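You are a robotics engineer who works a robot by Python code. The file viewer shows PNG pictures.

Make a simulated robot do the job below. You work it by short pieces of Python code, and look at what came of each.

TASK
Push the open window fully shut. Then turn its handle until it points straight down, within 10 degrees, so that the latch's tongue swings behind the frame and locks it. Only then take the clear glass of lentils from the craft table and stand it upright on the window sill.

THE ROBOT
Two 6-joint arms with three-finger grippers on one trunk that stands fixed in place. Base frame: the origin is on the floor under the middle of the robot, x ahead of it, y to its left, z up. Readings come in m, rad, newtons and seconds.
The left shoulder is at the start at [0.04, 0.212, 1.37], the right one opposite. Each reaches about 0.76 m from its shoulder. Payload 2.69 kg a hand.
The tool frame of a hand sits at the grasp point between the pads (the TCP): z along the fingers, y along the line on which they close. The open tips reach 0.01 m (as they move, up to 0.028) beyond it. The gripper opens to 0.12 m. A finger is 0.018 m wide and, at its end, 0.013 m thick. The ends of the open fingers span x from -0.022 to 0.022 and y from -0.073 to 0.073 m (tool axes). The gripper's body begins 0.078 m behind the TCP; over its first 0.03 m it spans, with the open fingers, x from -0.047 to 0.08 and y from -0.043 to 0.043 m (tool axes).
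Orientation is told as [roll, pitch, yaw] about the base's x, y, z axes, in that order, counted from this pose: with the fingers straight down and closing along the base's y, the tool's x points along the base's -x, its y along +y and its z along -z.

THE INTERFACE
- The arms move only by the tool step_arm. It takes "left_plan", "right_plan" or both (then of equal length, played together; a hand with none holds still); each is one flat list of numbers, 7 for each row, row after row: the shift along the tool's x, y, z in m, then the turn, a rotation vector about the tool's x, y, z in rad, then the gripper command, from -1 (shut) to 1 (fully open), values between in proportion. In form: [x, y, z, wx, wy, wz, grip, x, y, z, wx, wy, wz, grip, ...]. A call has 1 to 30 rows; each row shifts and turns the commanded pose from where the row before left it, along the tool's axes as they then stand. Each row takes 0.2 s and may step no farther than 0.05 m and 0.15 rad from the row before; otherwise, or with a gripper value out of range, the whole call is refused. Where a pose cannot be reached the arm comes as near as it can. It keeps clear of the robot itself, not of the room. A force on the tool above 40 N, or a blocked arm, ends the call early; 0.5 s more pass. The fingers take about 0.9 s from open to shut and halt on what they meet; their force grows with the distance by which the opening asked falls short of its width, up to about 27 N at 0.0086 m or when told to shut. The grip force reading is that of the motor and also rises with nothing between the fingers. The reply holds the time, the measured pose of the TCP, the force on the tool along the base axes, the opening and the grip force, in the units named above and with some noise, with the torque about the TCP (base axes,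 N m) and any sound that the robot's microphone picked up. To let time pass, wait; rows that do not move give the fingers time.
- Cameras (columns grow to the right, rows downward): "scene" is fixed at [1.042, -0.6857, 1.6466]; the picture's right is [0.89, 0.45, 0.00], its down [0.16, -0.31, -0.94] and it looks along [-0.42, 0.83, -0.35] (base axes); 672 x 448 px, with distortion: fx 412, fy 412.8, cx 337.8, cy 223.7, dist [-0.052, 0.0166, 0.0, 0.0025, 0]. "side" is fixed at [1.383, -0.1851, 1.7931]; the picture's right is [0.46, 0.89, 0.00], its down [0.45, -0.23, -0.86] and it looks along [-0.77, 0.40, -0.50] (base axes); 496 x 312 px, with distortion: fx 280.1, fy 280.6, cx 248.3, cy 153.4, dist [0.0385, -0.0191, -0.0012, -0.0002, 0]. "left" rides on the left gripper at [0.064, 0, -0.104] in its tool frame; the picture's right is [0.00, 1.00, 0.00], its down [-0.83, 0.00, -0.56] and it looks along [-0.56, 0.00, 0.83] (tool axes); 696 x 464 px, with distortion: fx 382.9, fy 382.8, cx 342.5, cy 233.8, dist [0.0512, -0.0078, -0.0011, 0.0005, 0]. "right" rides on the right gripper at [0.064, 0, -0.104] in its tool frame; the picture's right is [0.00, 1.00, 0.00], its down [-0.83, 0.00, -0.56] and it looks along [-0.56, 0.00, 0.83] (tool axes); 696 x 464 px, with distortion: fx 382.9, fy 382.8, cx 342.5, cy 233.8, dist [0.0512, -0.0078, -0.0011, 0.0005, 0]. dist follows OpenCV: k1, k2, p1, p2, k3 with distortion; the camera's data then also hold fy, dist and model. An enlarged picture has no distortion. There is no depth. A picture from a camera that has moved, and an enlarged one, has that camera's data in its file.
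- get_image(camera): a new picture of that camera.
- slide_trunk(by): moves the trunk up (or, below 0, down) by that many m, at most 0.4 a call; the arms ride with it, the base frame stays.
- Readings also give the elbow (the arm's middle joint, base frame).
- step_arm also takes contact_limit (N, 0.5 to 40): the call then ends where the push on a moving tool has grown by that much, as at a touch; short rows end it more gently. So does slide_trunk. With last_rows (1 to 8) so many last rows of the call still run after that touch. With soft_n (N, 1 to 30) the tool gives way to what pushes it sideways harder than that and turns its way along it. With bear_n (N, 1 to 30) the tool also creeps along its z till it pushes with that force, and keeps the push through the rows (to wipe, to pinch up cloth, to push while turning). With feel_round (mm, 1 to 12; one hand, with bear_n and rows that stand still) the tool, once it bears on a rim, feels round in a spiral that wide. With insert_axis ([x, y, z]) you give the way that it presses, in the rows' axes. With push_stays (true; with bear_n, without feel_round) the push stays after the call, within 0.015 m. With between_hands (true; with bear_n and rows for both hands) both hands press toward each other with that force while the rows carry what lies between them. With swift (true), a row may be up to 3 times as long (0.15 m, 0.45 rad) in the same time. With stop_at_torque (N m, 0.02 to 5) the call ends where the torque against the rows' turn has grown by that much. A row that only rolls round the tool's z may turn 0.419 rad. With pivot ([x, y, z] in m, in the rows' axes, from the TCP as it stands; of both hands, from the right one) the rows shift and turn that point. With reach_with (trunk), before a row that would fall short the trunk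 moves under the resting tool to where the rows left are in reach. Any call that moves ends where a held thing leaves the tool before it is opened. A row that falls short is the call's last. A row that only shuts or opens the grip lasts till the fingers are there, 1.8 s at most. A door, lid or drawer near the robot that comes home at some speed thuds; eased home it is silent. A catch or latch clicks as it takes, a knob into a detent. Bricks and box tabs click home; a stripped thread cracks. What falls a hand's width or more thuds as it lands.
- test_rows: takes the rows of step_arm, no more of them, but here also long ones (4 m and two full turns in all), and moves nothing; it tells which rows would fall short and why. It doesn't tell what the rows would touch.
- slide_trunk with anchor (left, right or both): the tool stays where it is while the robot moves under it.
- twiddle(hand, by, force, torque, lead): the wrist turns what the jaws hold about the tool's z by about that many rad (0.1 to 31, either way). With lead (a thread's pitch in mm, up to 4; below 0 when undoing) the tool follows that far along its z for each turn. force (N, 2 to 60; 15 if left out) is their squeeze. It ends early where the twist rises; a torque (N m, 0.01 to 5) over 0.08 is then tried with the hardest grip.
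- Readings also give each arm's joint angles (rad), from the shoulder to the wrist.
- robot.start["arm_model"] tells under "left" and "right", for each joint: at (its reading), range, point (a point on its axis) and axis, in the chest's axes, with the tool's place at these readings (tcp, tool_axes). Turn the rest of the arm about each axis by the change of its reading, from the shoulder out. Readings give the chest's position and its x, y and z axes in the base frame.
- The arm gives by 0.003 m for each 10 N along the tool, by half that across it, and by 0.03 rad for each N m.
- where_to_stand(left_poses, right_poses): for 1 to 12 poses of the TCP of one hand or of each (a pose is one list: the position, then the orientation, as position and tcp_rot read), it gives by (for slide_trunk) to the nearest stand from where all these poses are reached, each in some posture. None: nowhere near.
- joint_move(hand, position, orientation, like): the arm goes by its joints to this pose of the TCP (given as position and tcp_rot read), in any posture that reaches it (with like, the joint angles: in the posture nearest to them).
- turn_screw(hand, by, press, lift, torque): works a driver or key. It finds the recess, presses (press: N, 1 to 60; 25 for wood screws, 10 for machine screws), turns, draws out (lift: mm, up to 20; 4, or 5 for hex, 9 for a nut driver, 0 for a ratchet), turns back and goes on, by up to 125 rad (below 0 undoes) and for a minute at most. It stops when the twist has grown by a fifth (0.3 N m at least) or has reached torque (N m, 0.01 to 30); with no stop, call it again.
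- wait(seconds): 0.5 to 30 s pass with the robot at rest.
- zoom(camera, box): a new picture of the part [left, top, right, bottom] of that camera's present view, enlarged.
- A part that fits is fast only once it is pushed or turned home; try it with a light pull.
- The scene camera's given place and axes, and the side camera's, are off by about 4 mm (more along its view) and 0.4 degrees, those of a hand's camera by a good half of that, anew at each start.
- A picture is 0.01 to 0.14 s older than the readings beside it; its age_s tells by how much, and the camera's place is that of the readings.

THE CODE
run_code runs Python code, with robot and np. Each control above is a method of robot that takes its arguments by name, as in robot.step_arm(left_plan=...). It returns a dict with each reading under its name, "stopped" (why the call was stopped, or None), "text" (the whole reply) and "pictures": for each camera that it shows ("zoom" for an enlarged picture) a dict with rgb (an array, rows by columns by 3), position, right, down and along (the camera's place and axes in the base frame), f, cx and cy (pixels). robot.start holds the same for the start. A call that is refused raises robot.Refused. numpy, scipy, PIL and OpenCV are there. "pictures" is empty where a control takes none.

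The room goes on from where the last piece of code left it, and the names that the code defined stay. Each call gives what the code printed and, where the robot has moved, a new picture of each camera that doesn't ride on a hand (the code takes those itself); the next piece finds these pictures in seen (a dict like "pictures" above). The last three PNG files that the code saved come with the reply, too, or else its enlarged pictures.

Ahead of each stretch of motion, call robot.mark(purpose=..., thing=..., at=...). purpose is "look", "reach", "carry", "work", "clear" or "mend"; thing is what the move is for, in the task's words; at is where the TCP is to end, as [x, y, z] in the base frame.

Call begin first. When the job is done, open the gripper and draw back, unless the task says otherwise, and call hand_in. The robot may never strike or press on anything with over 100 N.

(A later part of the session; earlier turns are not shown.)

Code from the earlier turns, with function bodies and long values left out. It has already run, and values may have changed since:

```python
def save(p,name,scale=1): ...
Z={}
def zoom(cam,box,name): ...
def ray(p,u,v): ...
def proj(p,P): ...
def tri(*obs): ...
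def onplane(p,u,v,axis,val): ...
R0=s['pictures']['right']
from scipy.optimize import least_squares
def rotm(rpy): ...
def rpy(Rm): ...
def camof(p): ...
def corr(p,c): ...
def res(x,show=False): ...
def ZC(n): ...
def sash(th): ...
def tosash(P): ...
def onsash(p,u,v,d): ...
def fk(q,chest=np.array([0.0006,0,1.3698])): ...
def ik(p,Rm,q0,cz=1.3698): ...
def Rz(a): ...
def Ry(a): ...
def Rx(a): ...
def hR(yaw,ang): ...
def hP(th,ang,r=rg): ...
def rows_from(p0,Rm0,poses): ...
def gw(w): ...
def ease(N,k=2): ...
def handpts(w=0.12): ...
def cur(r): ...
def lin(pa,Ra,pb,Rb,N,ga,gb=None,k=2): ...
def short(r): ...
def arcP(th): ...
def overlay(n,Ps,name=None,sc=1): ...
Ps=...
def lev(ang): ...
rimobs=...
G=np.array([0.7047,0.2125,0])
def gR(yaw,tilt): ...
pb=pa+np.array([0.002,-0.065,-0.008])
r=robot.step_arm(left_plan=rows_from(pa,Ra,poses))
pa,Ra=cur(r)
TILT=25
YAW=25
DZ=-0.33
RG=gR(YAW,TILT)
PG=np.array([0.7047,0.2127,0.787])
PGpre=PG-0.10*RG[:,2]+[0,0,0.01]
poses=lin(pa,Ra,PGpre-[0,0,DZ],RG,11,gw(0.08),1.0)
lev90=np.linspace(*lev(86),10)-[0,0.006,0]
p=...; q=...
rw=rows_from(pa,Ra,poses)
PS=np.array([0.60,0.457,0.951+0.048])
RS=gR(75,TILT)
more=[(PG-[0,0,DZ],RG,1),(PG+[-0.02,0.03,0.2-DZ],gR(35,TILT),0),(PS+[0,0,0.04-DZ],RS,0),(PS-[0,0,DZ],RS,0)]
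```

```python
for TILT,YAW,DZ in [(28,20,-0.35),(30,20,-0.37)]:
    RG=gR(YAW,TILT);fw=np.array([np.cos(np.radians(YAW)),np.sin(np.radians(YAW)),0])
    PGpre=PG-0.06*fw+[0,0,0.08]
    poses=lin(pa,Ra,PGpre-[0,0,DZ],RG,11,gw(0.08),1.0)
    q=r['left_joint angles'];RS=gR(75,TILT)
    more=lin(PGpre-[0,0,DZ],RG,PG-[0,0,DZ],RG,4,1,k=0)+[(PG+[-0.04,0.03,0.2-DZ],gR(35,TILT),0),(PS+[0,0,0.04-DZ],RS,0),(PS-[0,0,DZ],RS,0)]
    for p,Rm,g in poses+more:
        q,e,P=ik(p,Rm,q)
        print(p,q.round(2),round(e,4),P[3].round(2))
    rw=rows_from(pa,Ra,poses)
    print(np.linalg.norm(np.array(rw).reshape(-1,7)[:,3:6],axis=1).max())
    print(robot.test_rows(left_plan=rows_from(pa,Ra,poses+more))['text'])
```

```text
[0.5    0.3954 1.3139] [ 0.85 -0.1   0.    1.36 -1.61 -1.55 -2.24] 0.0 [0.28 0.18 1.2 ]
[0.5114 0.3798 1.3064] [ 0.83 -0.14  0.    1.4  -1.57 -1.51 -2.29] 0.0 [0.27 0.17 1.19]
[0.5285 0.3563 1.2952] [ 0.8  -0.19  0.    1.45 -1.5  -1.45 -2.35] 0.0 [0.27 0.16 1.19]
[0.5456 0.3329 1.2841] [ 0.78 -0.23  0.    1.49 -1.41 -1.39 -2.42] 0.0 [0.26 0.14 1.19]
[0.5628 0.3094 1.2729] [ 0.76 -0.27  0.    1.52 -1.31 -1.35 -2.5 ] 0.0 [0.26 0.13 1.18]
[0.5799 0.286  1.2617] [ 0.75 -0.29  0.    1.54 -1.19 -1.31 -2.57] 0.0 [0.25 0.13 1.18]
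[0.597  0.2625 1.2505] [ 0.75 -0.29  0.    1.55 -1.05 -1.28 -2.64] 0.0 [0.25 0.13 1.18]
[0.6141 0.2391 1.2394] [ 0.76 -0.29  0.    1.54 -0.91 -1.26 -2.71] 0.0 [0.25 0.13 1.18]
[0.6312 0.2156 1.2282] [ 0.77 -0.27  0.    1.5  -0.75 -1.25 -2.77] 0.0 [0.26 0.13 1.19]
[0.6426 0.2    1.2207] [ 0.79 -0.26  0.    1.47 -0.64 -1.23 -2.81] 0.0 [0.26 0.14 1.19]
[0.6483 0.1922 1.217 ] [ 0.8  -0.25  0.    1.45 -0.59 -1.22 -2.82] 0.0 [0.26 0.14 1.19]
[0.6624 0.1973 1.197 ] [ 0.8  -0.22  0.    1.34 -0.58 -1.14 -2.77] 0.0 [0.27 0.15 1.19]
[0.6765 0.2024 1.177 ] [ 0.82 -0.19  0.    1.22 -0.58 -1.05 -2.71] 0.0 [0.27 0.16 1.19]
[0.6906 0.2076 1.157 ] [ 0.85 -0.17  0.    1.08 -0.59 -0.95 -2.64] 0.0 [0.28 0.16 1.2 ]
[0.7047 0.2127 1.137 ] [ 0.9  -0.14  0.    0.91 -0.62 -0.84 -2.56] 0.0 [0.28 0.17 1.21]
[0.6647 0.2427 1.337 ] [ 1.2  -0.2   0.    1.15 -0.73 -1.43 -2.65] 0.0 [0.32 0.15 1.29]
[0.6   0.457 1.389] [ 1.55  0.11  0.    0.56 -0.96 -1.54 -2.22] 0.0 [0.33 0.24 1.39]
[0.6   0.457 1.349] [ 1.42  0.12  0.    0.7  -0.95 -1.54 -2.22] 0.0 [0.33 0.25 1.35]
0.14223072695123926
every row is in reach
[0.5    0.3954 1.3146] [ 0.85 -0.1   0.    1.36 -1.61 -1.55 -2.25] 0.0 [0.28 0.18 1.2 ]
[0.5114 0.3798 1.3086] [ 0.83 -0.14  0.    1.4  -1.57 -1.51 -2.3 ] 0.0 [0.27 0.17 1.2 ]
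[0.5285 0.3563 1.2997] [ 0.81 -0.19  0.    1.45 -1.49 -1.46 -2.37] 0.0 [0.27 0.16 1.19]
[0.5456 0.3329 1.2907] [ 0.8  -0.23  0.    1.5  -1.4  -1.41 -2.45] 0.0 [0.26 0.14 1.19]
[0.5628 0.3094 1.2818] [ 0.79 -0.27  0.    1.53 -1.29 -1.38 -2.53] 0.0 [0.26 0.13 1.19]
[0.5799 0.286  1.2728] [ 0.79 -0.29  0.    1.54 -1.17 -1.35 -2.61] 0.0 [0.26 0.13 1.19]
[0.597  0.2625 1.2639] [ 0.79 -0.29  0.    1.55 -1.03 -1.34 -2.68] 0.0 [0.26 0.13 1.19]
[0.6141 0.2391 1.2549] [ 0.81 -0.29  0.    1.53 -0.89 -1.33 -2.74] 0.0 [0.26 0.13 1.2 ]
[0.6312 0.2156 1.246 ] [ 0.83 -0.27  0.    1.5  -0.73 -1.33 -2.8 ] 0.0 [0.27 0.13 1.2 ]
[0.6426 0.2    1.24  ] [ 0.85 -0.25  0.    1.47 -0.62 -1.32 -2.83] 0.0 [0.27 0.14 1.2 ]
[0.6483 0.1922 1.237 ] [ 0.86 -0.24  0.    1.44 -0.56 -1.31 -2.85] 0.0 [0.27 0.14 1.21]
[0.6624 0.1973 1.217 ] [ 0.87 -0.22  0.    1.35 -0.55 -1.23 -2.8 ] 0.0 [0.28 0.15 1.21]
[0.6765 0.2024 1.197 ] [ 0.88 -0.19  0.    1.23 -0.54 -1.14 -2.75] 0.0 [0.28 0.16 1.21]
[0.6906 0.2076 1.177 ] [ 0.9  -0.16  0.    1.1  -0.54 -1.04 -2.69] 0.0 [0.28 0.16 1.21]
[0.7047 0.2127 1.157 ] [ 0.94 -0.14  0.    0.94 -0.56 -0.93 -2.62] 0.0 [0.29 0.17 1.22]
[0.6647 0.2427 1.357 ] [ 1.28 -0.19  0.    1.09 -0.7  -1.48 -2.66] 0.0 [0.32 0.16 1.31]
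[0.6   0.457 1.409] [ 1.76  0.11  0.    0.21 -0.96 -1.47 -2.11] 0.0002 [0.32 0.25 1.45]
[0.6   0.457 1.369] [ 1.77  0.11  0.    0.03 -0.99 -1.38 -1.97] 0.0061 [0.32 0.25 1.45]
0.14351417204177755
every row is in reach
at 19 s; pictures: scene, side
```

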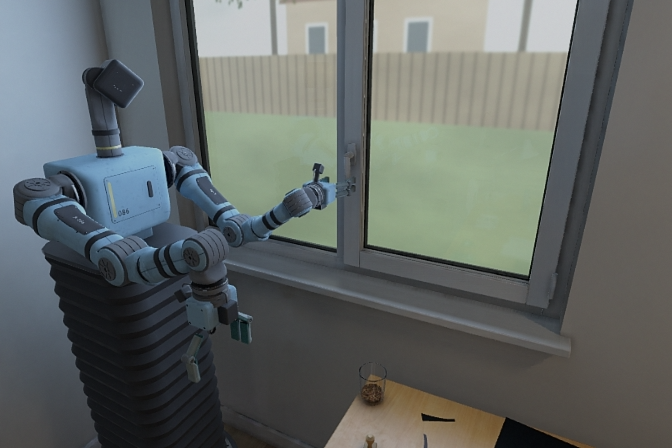

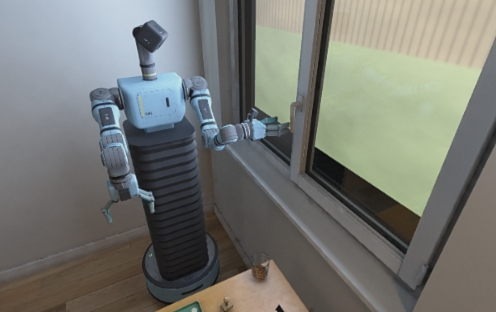

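```python
TILT,YAW,DZ=28,20,-0.35
RG=gR(YAW,TILT);fw=np.array([np.cos(np.radians(YAW)),np.sin(np.radians(YAW)),0]);PGpre=PG-0.06*fw+[0,0,0.08]
poses=lin(pa,Ra,PGpre-[0,0,DZ],RG,11,gw(0.08),1.0)
robot.mark(purpose='reach',thing='clear glass of lentils',at=[float(v) for v in PG])
r=robot.step_arm(left_plan=rows_from(pa,Ra,poses));short(r)
if r['stopped'] is None and np.linalg.norm(cur(r)[0]-poses[-1][0])<0.01:
    r=robot.slide_trunk(by=DZ);print(r['text'])
p=robot.get_image(camera='left')['pictures']['left'];Z['L8']=p
circ=lambda c,rad,n=16:[np.array(c)+rad*np.array([np.cos(a),np.sin(a),0]) for a in np.linspace(0,2*np.pi,n,endpoint=False)]
overlay('L8',circ([0.7047,0.2127,0.8297],0.039)+circ([0.7047,0.2127,0.74],0.0345),sc=1.5)
zoom('scene',[300,320,420,410],'g3')
zoom('side',[205,215,295,285],'g4')
```

```text
time: 21.4
left_position: [0.6476, 0.191, 1.2192]
left_tcp_rot: [-0.005, 1.081, -2.797]
left_wrist_force: [-0.4, -0.2, -0.5]
left_torque: [-0.01, 0.03, 0.01]
left_gripper_width: 0.1187
left_grip_force: 0.0
left_joint angles: [0.803, -0.251, 0.0, 1.452, -0.59, -1.232, -2.827]
left_elbow: [0.2597, 0.1379, 1.1906]
left joints allow a turn about the tool's z of: [0.175, -5.76]
trunk travel left (down, up): [-0.497, 0.001]
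chest position: [0.0011, 0.0009, 1.37]
stopped: None
time: 26.2
left_position: [0.6482, 0.1912, 0.8688]
left_tcp_rot: [-0.002, 1.078, -2.794]
left_wrist_force: [-0.1, 0.3, -1.0]
left_torque: [-0.02, 0.01, -0.03]
left_gripper_width: 0.1187
left_grip_force: 0.0
left_joint angles: [0.805, -0.253, 0.0, 1.45, -0.588, -1.234, -2.827]
left_elbow: [0.2622, 0.1385, 0.8446]
right_position: [0.5514, -0.2123, 0.7884]
right_tcp_rot: [0.0, 0.0, 0.001]
right_wrist_force: [-0.5, 0.2, 0.0]
right_torque: [0.02, 0.0, 0.0]
right_gripper_width: 0.1196
right_grip_force: 0.0
right_joint angles: [1.19, 0.002, 0.0, 0.798, 0.0, -1.988, 0.0]
right_elbow: [0.3224, -0.2127, 0.9357]
trunk travel left (down, up): [-0.147, 0.351]
chest position: [-0.0001, -0.0005, 1.0205]
chest axes: [[1.0, 0.0, -0.0002], [0.0, 1.0, 0.0], [0.0002, 0.0, 1.0]]
g3 (448, 672, 3) {'position': array([ 1.042 , -0.6857,  1.6466]), 'right': array([0.8915, 0.453 , 0.    ]), 'down': array([ 0.1595, -0.3138, -0.936 ]), 'along': array([-0.424 ,  0.8344, -0.352 ]), 'f': 2014.5, 'cx': 227.2, 'cy': -471.1, 'age_s': 0.096}
g4 (312, 496, 3) {'position': array([ 1.383 , -0.1851,  1.7931]), 'right': array([0.457 , 0.8895, 0.    ]), 'down': array([ 0.4469, -0.2296, -0.8646]), 'along': array([-0.769 ,  0.3951, -0.5024]), 'f': 1260.5, 'cx': 240.3, 'cy': -276.2, 'age_s': 0.105}
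at 26 s; pictures: scene, side, L8.png, g3.png, g4.png
```

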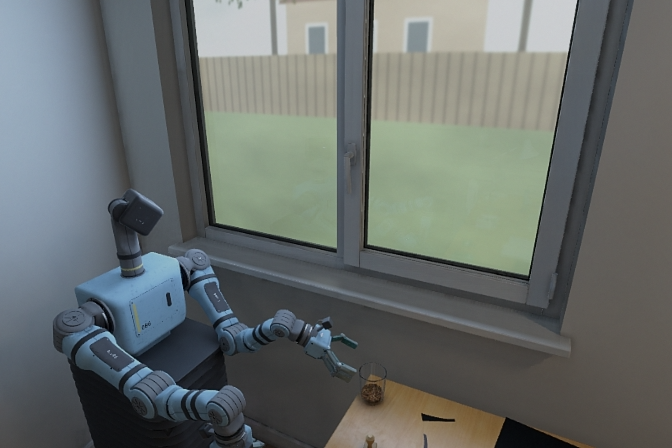

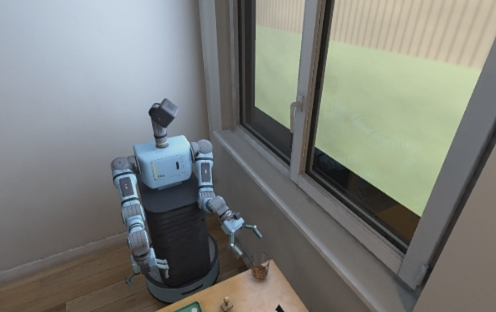

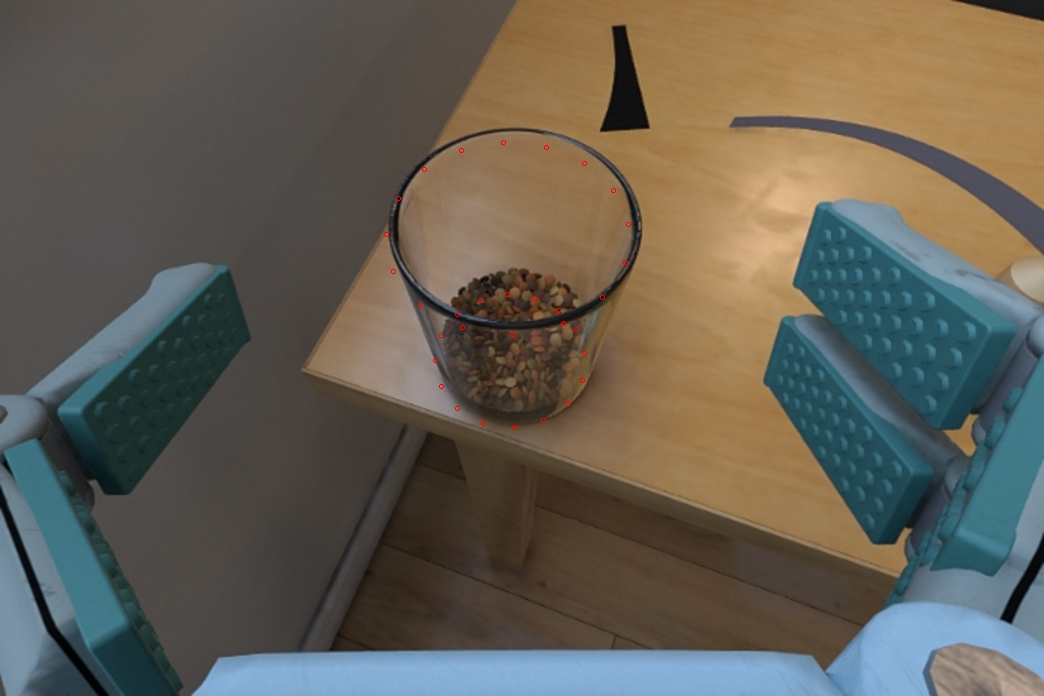

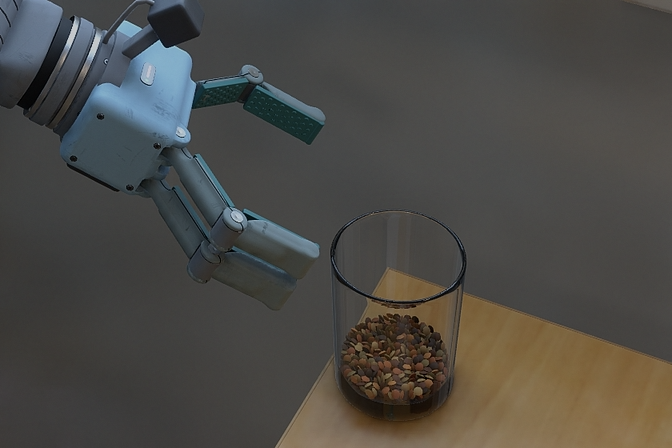

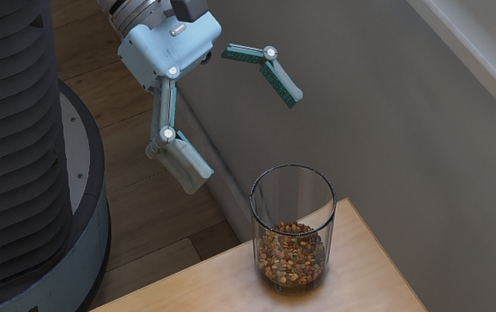

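```python
pa,Ra=cur(r)
PG2=np.array([0.7068,0.2124,0.788])
poses=lin(pa,Ra,PG2,RG,7,1.0,gw(0.105),k=1)+[(PG2,RG,gw(0.082)),(PG2,RG,gw(0.068))]
r=robot.step_arm(left_plan=rows_from(pa,Ra,poses));short(r)
p=robot.get_image(camera='left')['pictures']['left'];Z['L9']=p;save(p,'L9.png',1.5)
zoom('scene',[335,355,410,410],'g3')
zoom('side',[230,245,295,285],'g4')
```

```text
time: 29.2
left_position: [0.706, 0.213, 0.7891]
left_tcp_rot: [-0.003, 1.084, -2.8]
left_wrist_force: [-0.4, -0.3, -0.4]
left_mean force: [-0.17, 0.04, 0.48]
left_torque: [0.08, 0.01, 0.0]
left_gripper_width: 0.0762
left_grip_force: 21.3
left_joint angles: [0.906, -0.14, 0.0, 0.901, -0.611, -0.841, -2.562]
left_elbow: [0.2868, 0.1692, 0.8638]
left joints allow a turn about the tool's z of: [0.349, -5.411]
trunk travel left (down, up): [-0.147, 0.351]
chest position: [-0.0001, -0.0005, 1.0205]
stopped: None
g3 (448, 672, 3) {'position': array([ 1.042 , -0.6857,  1.6466]), 'right': array([0.8915, 0.453 , 0.    ]), 'down': array([ 0.1595, -0.3138, -0.936 ]), 'along': array([-0.424 ,  0.8344, -0.352 ]), 'f': 3286.0, 'cx': 57.8, 'cy': -1050.6, 'age_s': 0.088}
g4 (312, 496, 3) {'position': array([ 1.383 , -0.1851,  1.7931]), 'right': array([0.457 , 0.8895, 0.    ]), 'down': array([ 0.4469, -0.2296, -0.8646]), 'along': array([-0.769 ,  0.3951, -0.5024]), 'f': 2143.5, 'cx': 139.6, 'cy': -692.6, 'age_s': 0.097}
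at 29 s; pictures: scene, side, L9.png, g3.png, g4.png
```

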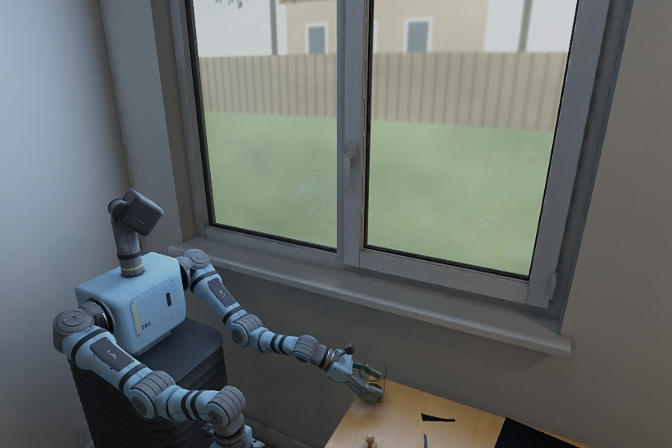

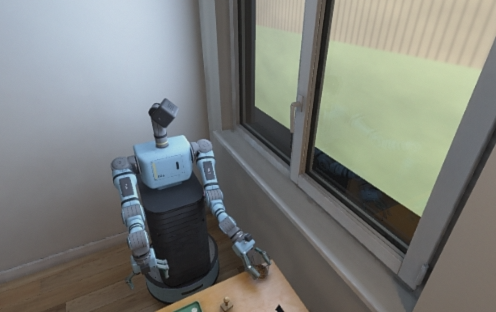

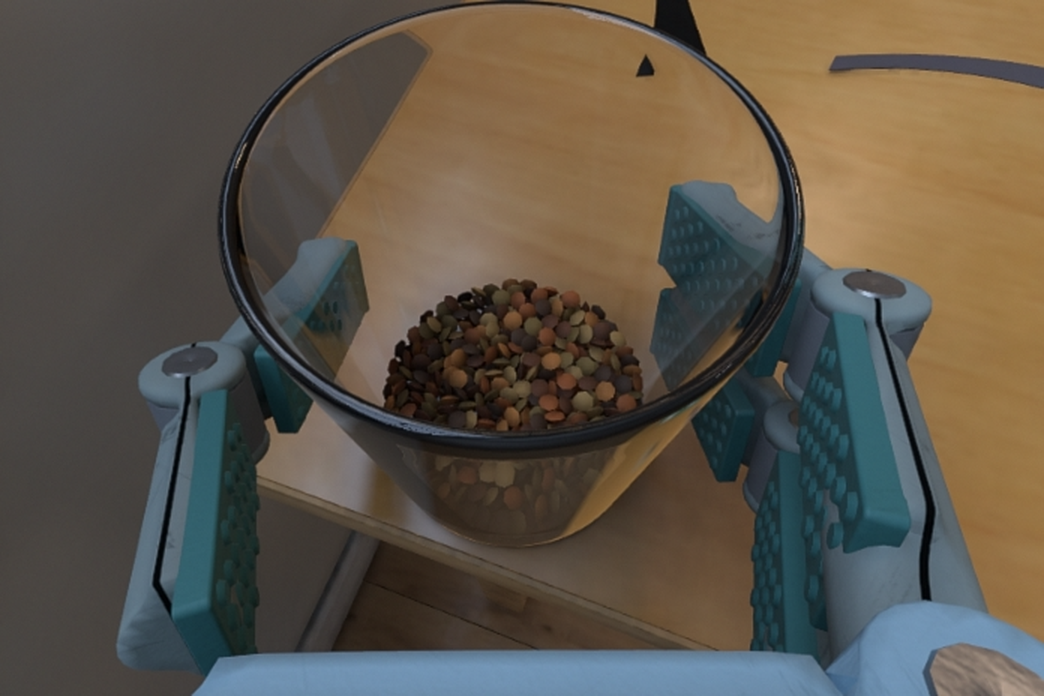

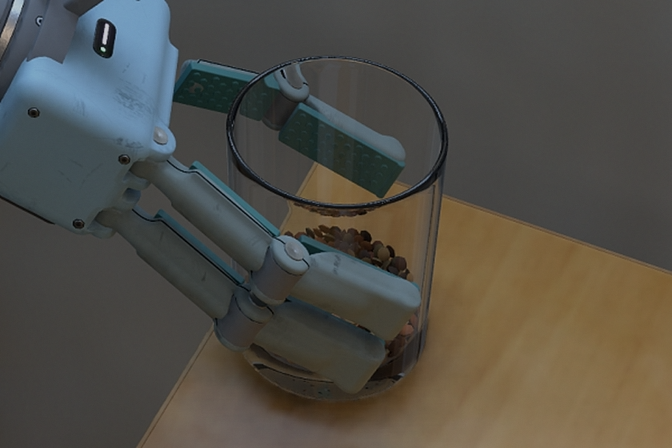

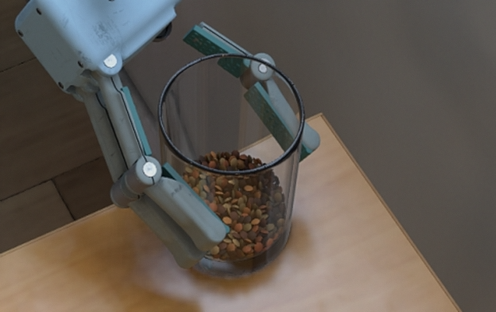

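```python
pa,Ra=cur(r);GR=gw(0.068);hold_h=pa[2]-0.7397
RS=Rz(55)@Ra;PS=np.array([0.60,0.455,0.951+hold_h])
B=np.array([pa,[0.695,0.213,1.02],[0.615,0.36,1.10],PS+[0,0,0.022]])
tt=np.linspace(0,1,400)[:,None];C=(1-tt)**3*B[0]+3*(1-tt)**2*tt*B[1]+3*(1-tt)*tt**2*B[2]+tt**3*B[3]
Ls=np.r_[0,np.cumsum(np.linalg.norm(np.diff(C,axis=0),axis=1))];print(Ls[-1]);Ls/=Ls[-1]
poses=[];q=r['left_joint angles']
def sill_d(W):
    dy=np.maximum(0.385-W[:,1],0);dz=np.maximum(np.maximum(W[:,2]-0.952,0.915-W[:,2]),0);return np.hypot(dy,dz).min()
for t in ease(20,3):
    p=np.array([np.interp(t,Ls,C[:,i]) for i in range(3)])
    f=0.75*(p[1]-pa[1])/(PS[1]-pa[1])+0.25*t;Rm=Rz(55*f)@Ra;poses.append((p,Rm,GR))
    q,e,P=ik(p,Rm,q,1.0205)
    W=np.vstack([handpts(0.076)@Rm.T+p]+[circ(p+[0,0,dz],0.04) for dz in(-0.05,0,0.04)])
    print(p,q.round(2),round(e,4),round(sill_d(W),3),W[:,1].max().round(3))
rw=rows_from(pa,Ra,poses);print(np.linalg.norm(np.array(rw).reshape(-1,7)[:,3:6],axis=1).max())
print(robot.test_rows(left_plan=rw)['text'])
```

```text
0.44135016664864507
[0.7057 0.213  0.7956] [ 0.91 -0.14  0.    0.92 -0.61 -0.86 -2.57] 0.0 0.143 0.271
[0.7049 0.2134 0.8085] [ 0.92 -0.15  0.    0.95 -0.6  -0.9  -2.59] 0.0 0.14 0.271
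[0.7034 0.2145 0.8279] [ 0.94 -0.15  0.    1.   -0.6  -0.96 -2.61] 0.0 0.13 0.272
[0.7008 0.2172 0.8536] [ 0.97 -0.16  0.    1.04 -0.59 -1.04 -2.64] 0.0 0.12 0.275
[0.6974 0.2215 0.879 ] [ 1.   -0.16  0.    1.08 -0.6  -1.11 -2.65] 0.0 0.109 0.28
[0.6933 0.2274 0.9039] [ 1.04 -0.16  0.    1.1  -0.61 -1.18 -2.66] 0.0 0.099 0.286
[0.6883 0.2353 0.9281] [ 1.09 -0.16  0.    1.12 -0.63 -1.25 -2.66] 0.0 0.091 0.294
[0.6824 0.2451 0.9514] [ 1.13 -0.16  0.    1.13 -0.65 -1.31 -2.66] 0.0 0.082 0.304
[0.6756 0.257  0.9734] [ 1.18 -0.15  0.    1.13 -0.67 -1.37 -2.66] 0.0 0.076 0.315
[0.6681 0.2712 0.9938] [ 1.23 -0.14  0.    1.12 -0.69 -1.43 -2.65] 0.0 0.069 0.329
[0.6597 0.2877 1.012 ] [ 1.27 -0.12  0.    1.11 -0.72 -1.47 -2.64] 0.0 0.058 0.345
[0.6507 0.3064 1.0275] [ 1.31 -0.1   0.    1.08 -0.75 -1.52 -2.62] 0.0 0.046 0.363
[0.6413 0.3273 1.0396] [ 1.35 -0.07  0.    1.05 -0.79 -1.55 -2.59] 0.0 0.042 0.383
[0.6317 0.35   1.0477] [ 1.38 -0.04  0.    1.01 -0.82 -1.57 -2.56] 0.0 0.046 0.404
[0.6225 0.374  1.0511] [ 1.41 -0.01  0.    0.97 -0.86 -1.59 -2.51] 0.0 0.049 0.425
[0.6141 0.3985 1.0493] [ 1.43  0.03  0.    0.9  -0.89 -1.59 -2.45] 0.0 0.047 0.447
[0.607  0.4224 1.0422] [ 1.45  0.06  0.    0.82 -0.92 -1.59 -2.38] 0.0 0.04 0.468
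[0.603  0.4393 1.0335] [ 1.46  0.09  0.    0.75 -0.94 -1.57 -2.31] 0.0 0.032 0.483
[0.6009 0.4499 1.0264] [ 1.47  0.1   0.    0.69 -0.95 -1.56 -2.26] 0.0 0.024 0.492
[0.6    0.455  1.0224] [ 1.48  0.11  0.    0.65 -0.96 -1.55 -2.23] 0.0 0.02 0.496
0.08684671297814088
every row is in reach
at 29 s; pictures: scene, side
```

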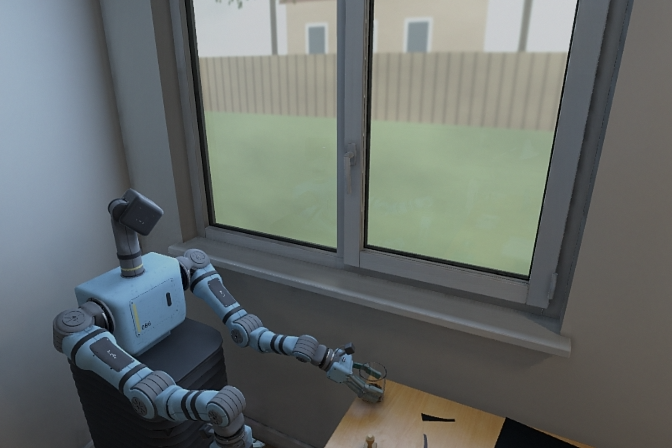

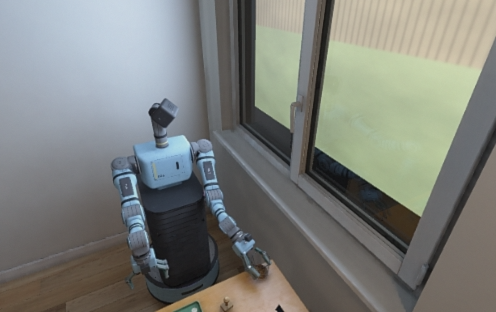

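```python
robot.mark(purpose='carry',thing='clear glass of lentils',at=[float(v) for v in PS])
r=robot.step_arm(left_plan=rw);short(r)
p=robot.get_image(camera='left')['pictures']['left'];Z['L10']=p;save(p,'L10.png',1.5)
c=proj(ZC('SC'),PS);bS=[int(c[0]-45),int(c[1]-32),int(c[0]+45),int(c[1]+32)]
c=proj(ZC('SD'),PS);bD=[int(c[0]-40),int(c[1]-25),int(c[0]+40),int(c[1]+25)]
zoom('scene',bS,'g5');zoom('side',bD,'g6')
pa,Ra=cur(r)
mk=circ(pa+[0,0,0.0406],0.039)+circ(pa-[0,0,hold_h],0.035)+circ([pa[0],pa[1],0.951],0.035)
overlay('g5',mk,sc=1.5);overlay('g6',mk,sc=2)
```

```text
time: 34.6
left_position: [0.599, 0.4551, 1.0202]
left_tcp_rot: [-0.009, 1.083, -1.843]
left_wrist_force: [-0.4, -0.6, -4.0]
left_torque: [0.03, 0.02, 0.0]
left_gripper_width: 0.0762
left_grip_force: 21.2
left_joint angles: [1.471, 0.108, 0.0, 0.67, -0.958, -1.559, -2.241]
left_elbow: [0.3319, 0.2445, 1.0207]
left joints allow a turn about the tool's z of: [0.698, -5.236]
trunk travel left (down, up): [-0.147, 0.351]
chest position: [0.0004, -0.0001, 1.0205]
stopped: None
g5 (448, 672, 3) {'position': array([ 1.042 , -0.6857,  1.6466]), 'right': array([0.8915, 0.453 , 0.    ]), 'down': array([ 0.1595, -0.3138, -0.936 ]), 'along': array([-0.424 ,  0.8344, -0.352 ]), 'f': 2880.2, 'cx': 96.6, 'cy': -134.9, 'age_s': 0.075}
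g6 (312, 496, 3) {'position': array([ 1.383 , -0.1851,  1.7931]), 'right': array([0.457 , 0.8895, 0.    ]), 'down': array([ 0.4469, -0.2296, -0.8646]), 'along': array([-0.769 ,  0.3951, -0.5024]), 'f': 1743.4, 'cx': -54.2, 'cy': -102.6, 'age_s': 0.084}
at 35 s; pictures: scene, side, L10.png, g5.png, g6.png
```

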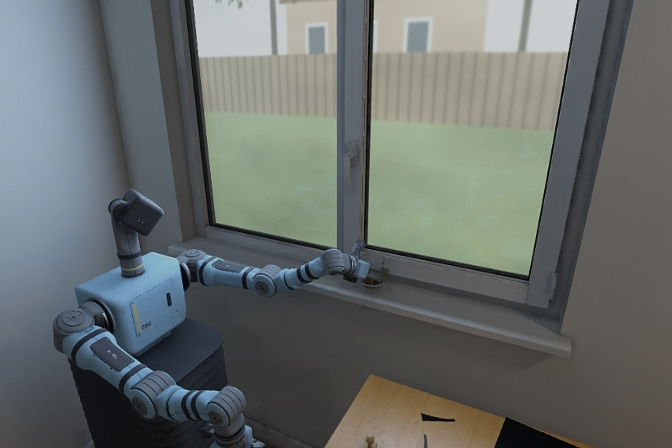

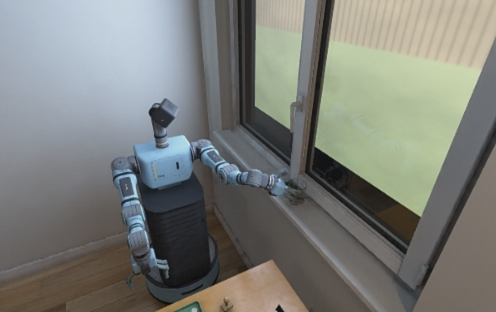

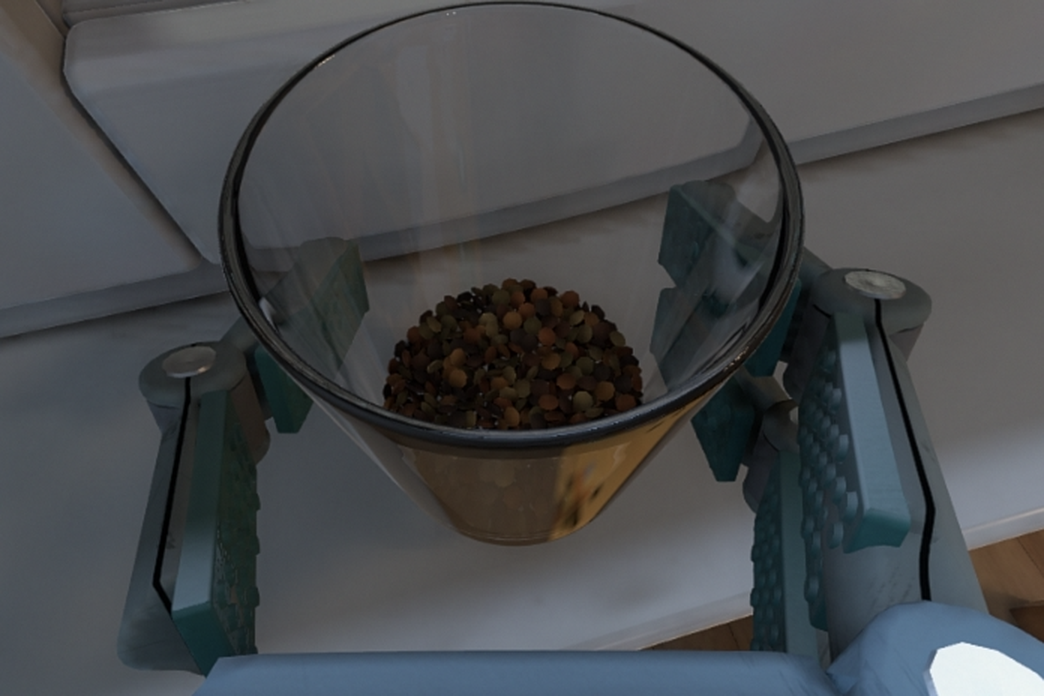

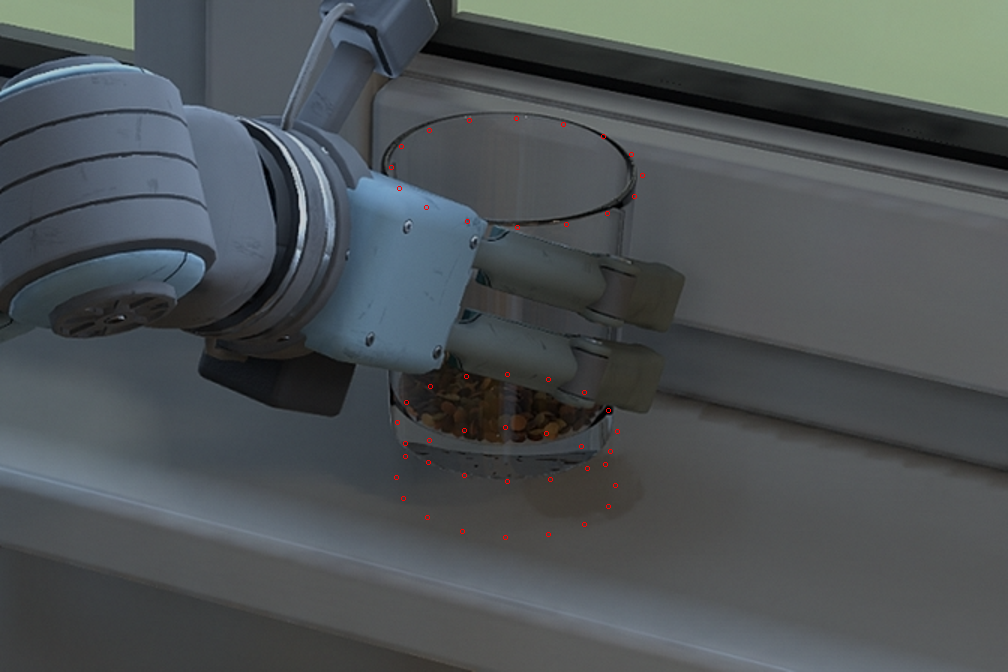

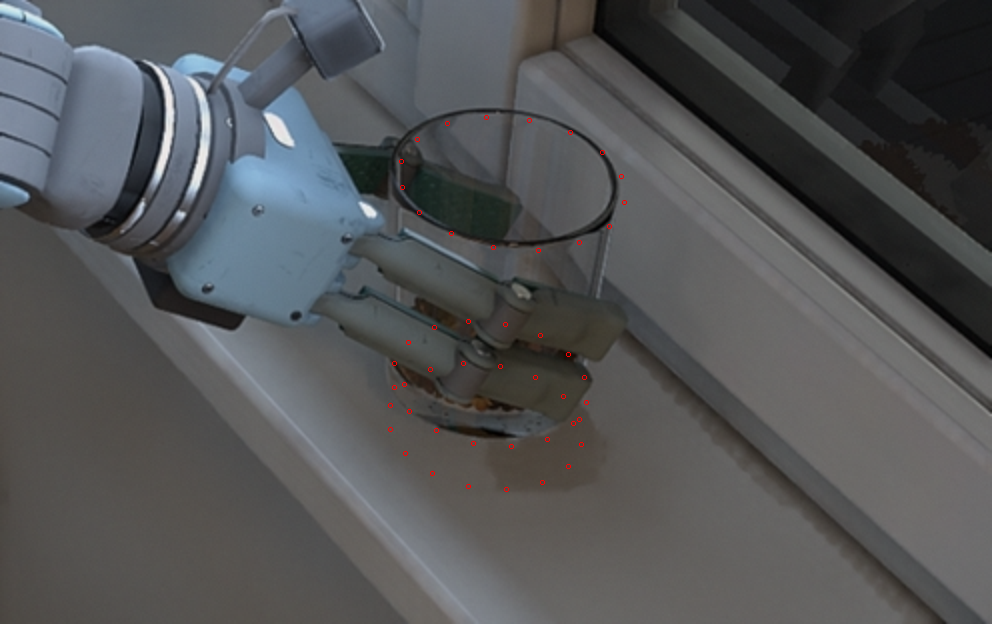

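```python
pa,Ra=cur(r)
zs=np.cumsum([0.005,0.005,0.004,0.003]+[0.002]*7)
poses=[(pa+[0,0.001,-z],Ra,GR) for z in zs]
r=robot.step_arm(left_plan=rows_from(pa,Ra,poses),contact_limit=4);short(r)
p=robot.get_image(camera='left')['pictures']['left'];Z['L11']=p;save(p,'L11.png',1.5)
zoom('scene',bS,'g5');zoom('side',bD,'g6')
```

```text
time: 37.0
left_position: [0.5989, 0.456, 0.9987]
left_tcp_rot: [-0.009, 1.083, -1.841]
left_wrist_force: [-0.2, 1.7, -0.7]
left_torque: [0.0, 0.03, 0.01]
left_gripper_width: 0.0762
left_grip_force: 20.6
left_joint angles: [1.403, 0.113, 0.0, 0.726, -0.951, -1.553, -2.231]
left_elbow: [0.3297, 0.2441, 0.9977]
left joints allow a turn about the tool's z of: [0.698, -5.236]
trunk travel left (down, up): [-0.147, 0.351]
chest position: [0.0002, -0.0003, 1.0205]
stopped in row 9 (left hand): the force on the tool changed by as much as was asked; the commanded pose now lies on the row's line, as far along as the tool got
stopped: stopped in row 9 (left hand): the force on the tool changed by as much as was asked; the commanded pose now lies on the row's line, as far along as the tool got
g5 (448, 672, 3) {'position': array([ 1.042 , -0.6857,  1.6466]), 'right': array([0.8915, 0.453 , 0.    ]), 'down': array([ 0.1595, -0.3138, -0.936 ]), 'along': array([-0.424 ,  0.8344, -0.352 ]), 'f': 2880.2, 'cx': 96.6, 'cy': -134.9, 'age_s': 0.067}
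g6 (312, 496, 3) {'position': array([ 1.383 , -0.1851,  1.7931]), 'right': array([0.457 , 0.8895, 0.    ]), 'down': array([ 0.4469, -0.2296, -0.8646]), 'along': array([-0.769 ,  0.3951, -0.5024]), 'f': 1743.4, 'cx': -54.2, 'cy': -102.6, 'age_s': 0.075}
at 37 s; pictures: scene, side, L11.png, g5.png, g6.png
```

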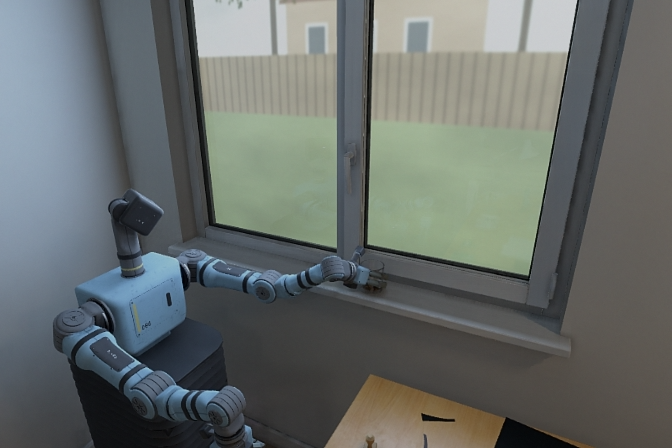

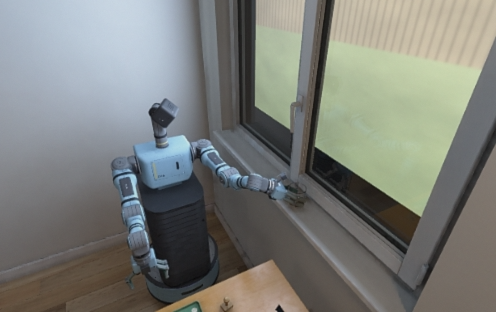

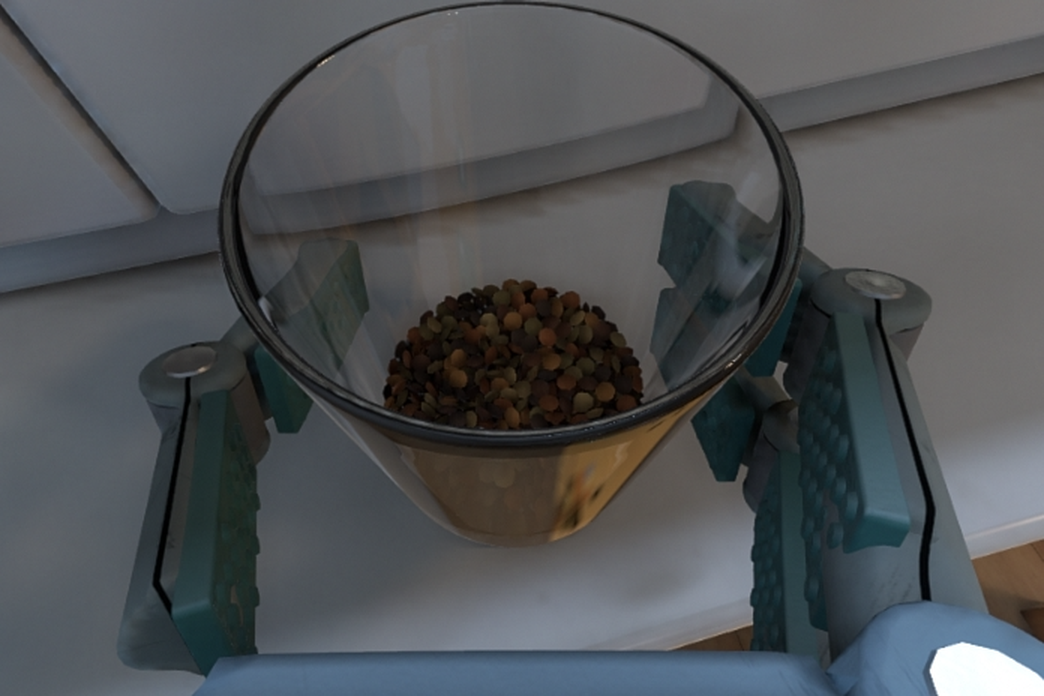

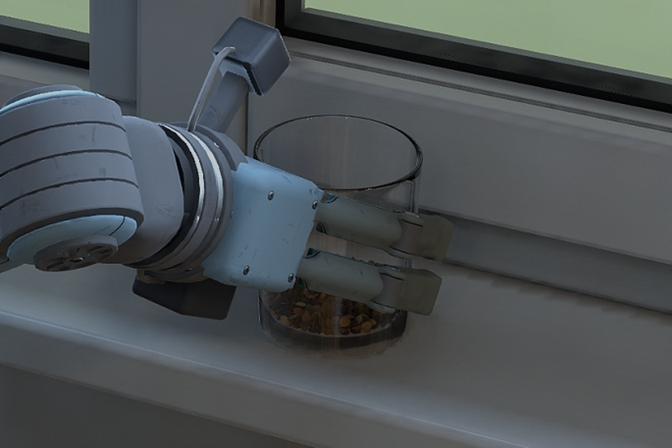

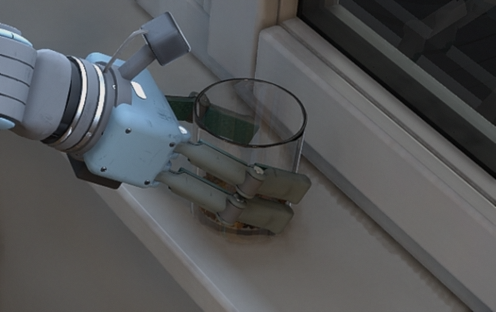

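```python
pa,Ra=cur(r);f=Ra[:,2].copy();f[2]=0;f/=np.linalg.norm(f)
pb=pa-0.135*f+[0,0,0.045]
poses=[(pa,Ra,gw(0.11))]+lin(pa,Ra,pb,Ra,7,gw(0.11),1.0,k=1)
rw=rows_from(pa,Ra,poses);t=robot.test_rows(left_plan=rw)['text'];print(t)
if 'every row' in t:
    robot.mark(purpose='clear',thing='clear glass of lentils',at=[float(v) for v in pb])
    r=robot.step_arm(left_plan=rw);short(r)
p=robot.get_image(camera='left')['pictures']['left'];Z['L12']=p;save(p,'L12.png',1.5)
zoom('side',bD,'g6')
zoom('scene',[325,140,385,200],'h7');overlay('h7',lev(90)+lev(85)+lev(80)+Ps,sc=2)
```

```text
every row is in reach
time: 40.0
left_position: [0.5642, 0.3242, 1.043]
left_tcp_rot: [0.0, 1.085, -1.829]
left_wrist_force: [-0.5, -0.4, -1.3]
left_torque: [-0.01, 0.02, 0.03]
left_gripper_width: 0.1174
left_grip_force: 0.0
left_joint angles: [1.382, -0.169, 0.0, 0.993, -1.185, -1.834, -2.349]
left_elbow: [0.3303, 0.1625, 0.9953]
left joints allow a turn about the tool's z of: [0.524, -5.236]
trunk travel left (down, up): [-0.147, 0.351]
chest position: [0.0, -0.0005, 1.0205]
stopped: None
g6 (312, 496, 3) {'position': array([ 1.383 , -0.1851,  1.7931]), 'right': array([0.457 , 0.8895, 0.    ]), 'down': array([ 0.4469, -0.2296, -0.8646]), 'along': array([-0.769 ,  0.3951, -0.5024]), 'f': 1743.4, 'cx': -54.2, 'cy': -102.6, 'age_s': 0.077}
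h7 (448, 672, 3) {'position': array([ 1.042 , -0.6857,  1.6466]), 'right': array([0.8915, 0.453 , 0.    ]), 'down': array([ 0.1595, -0.3138, -0.936 ]), 'along': array([-0.424 ,  0.8344, -0.352 ]), 'f': 3074.0, 'cx': 207.7, 'cy': 624.5, 'age_s': 0.069}
at 40 s; pictures: scene, side, L12.png, g6.png, h7.png
```

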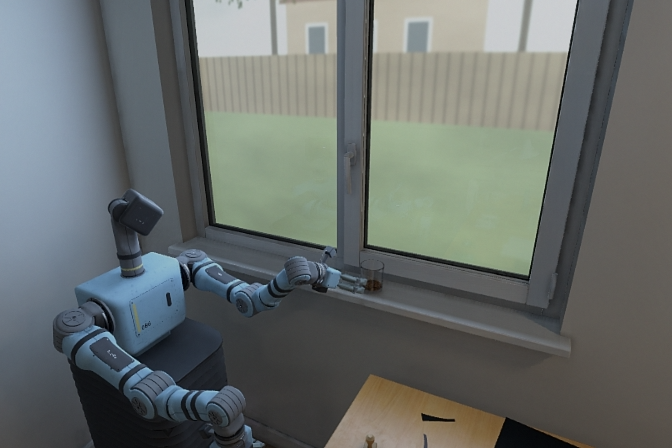

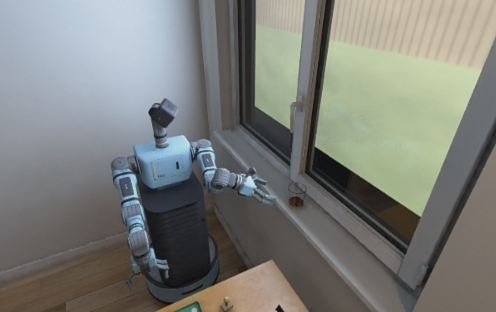

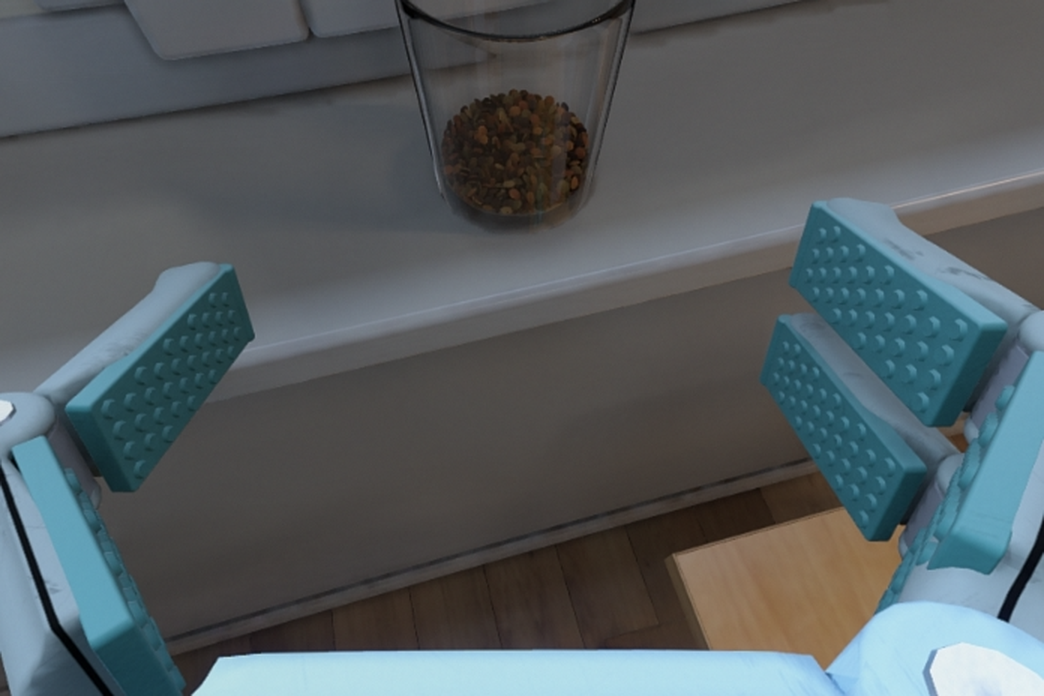

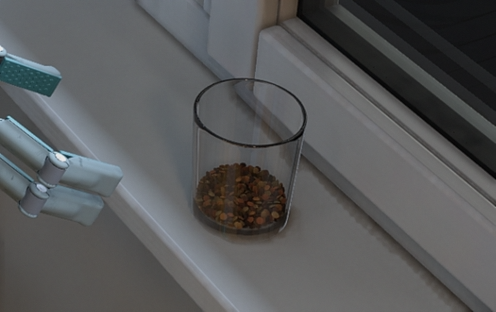

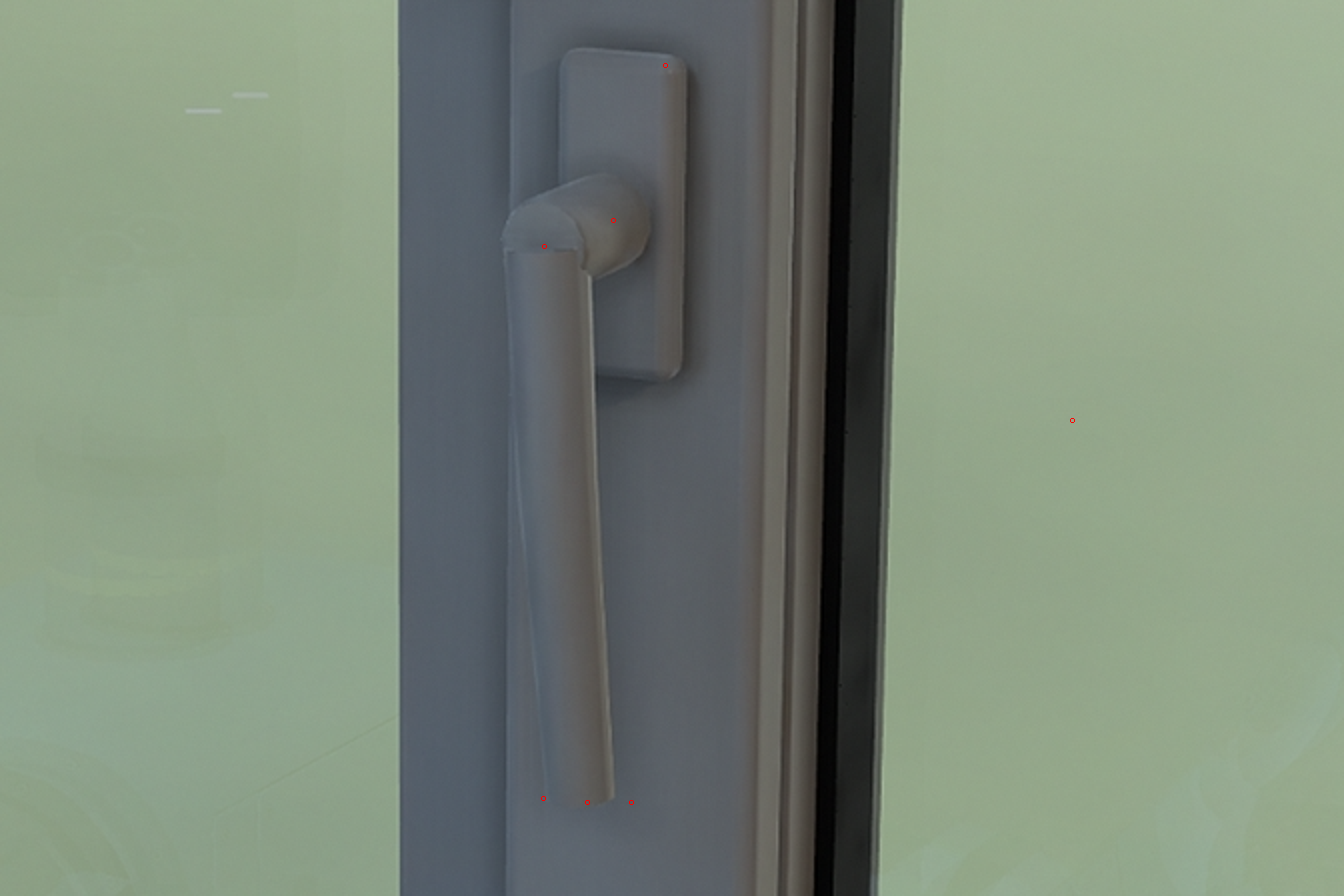

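Request:
hand_in()

```text
Handed in.
```

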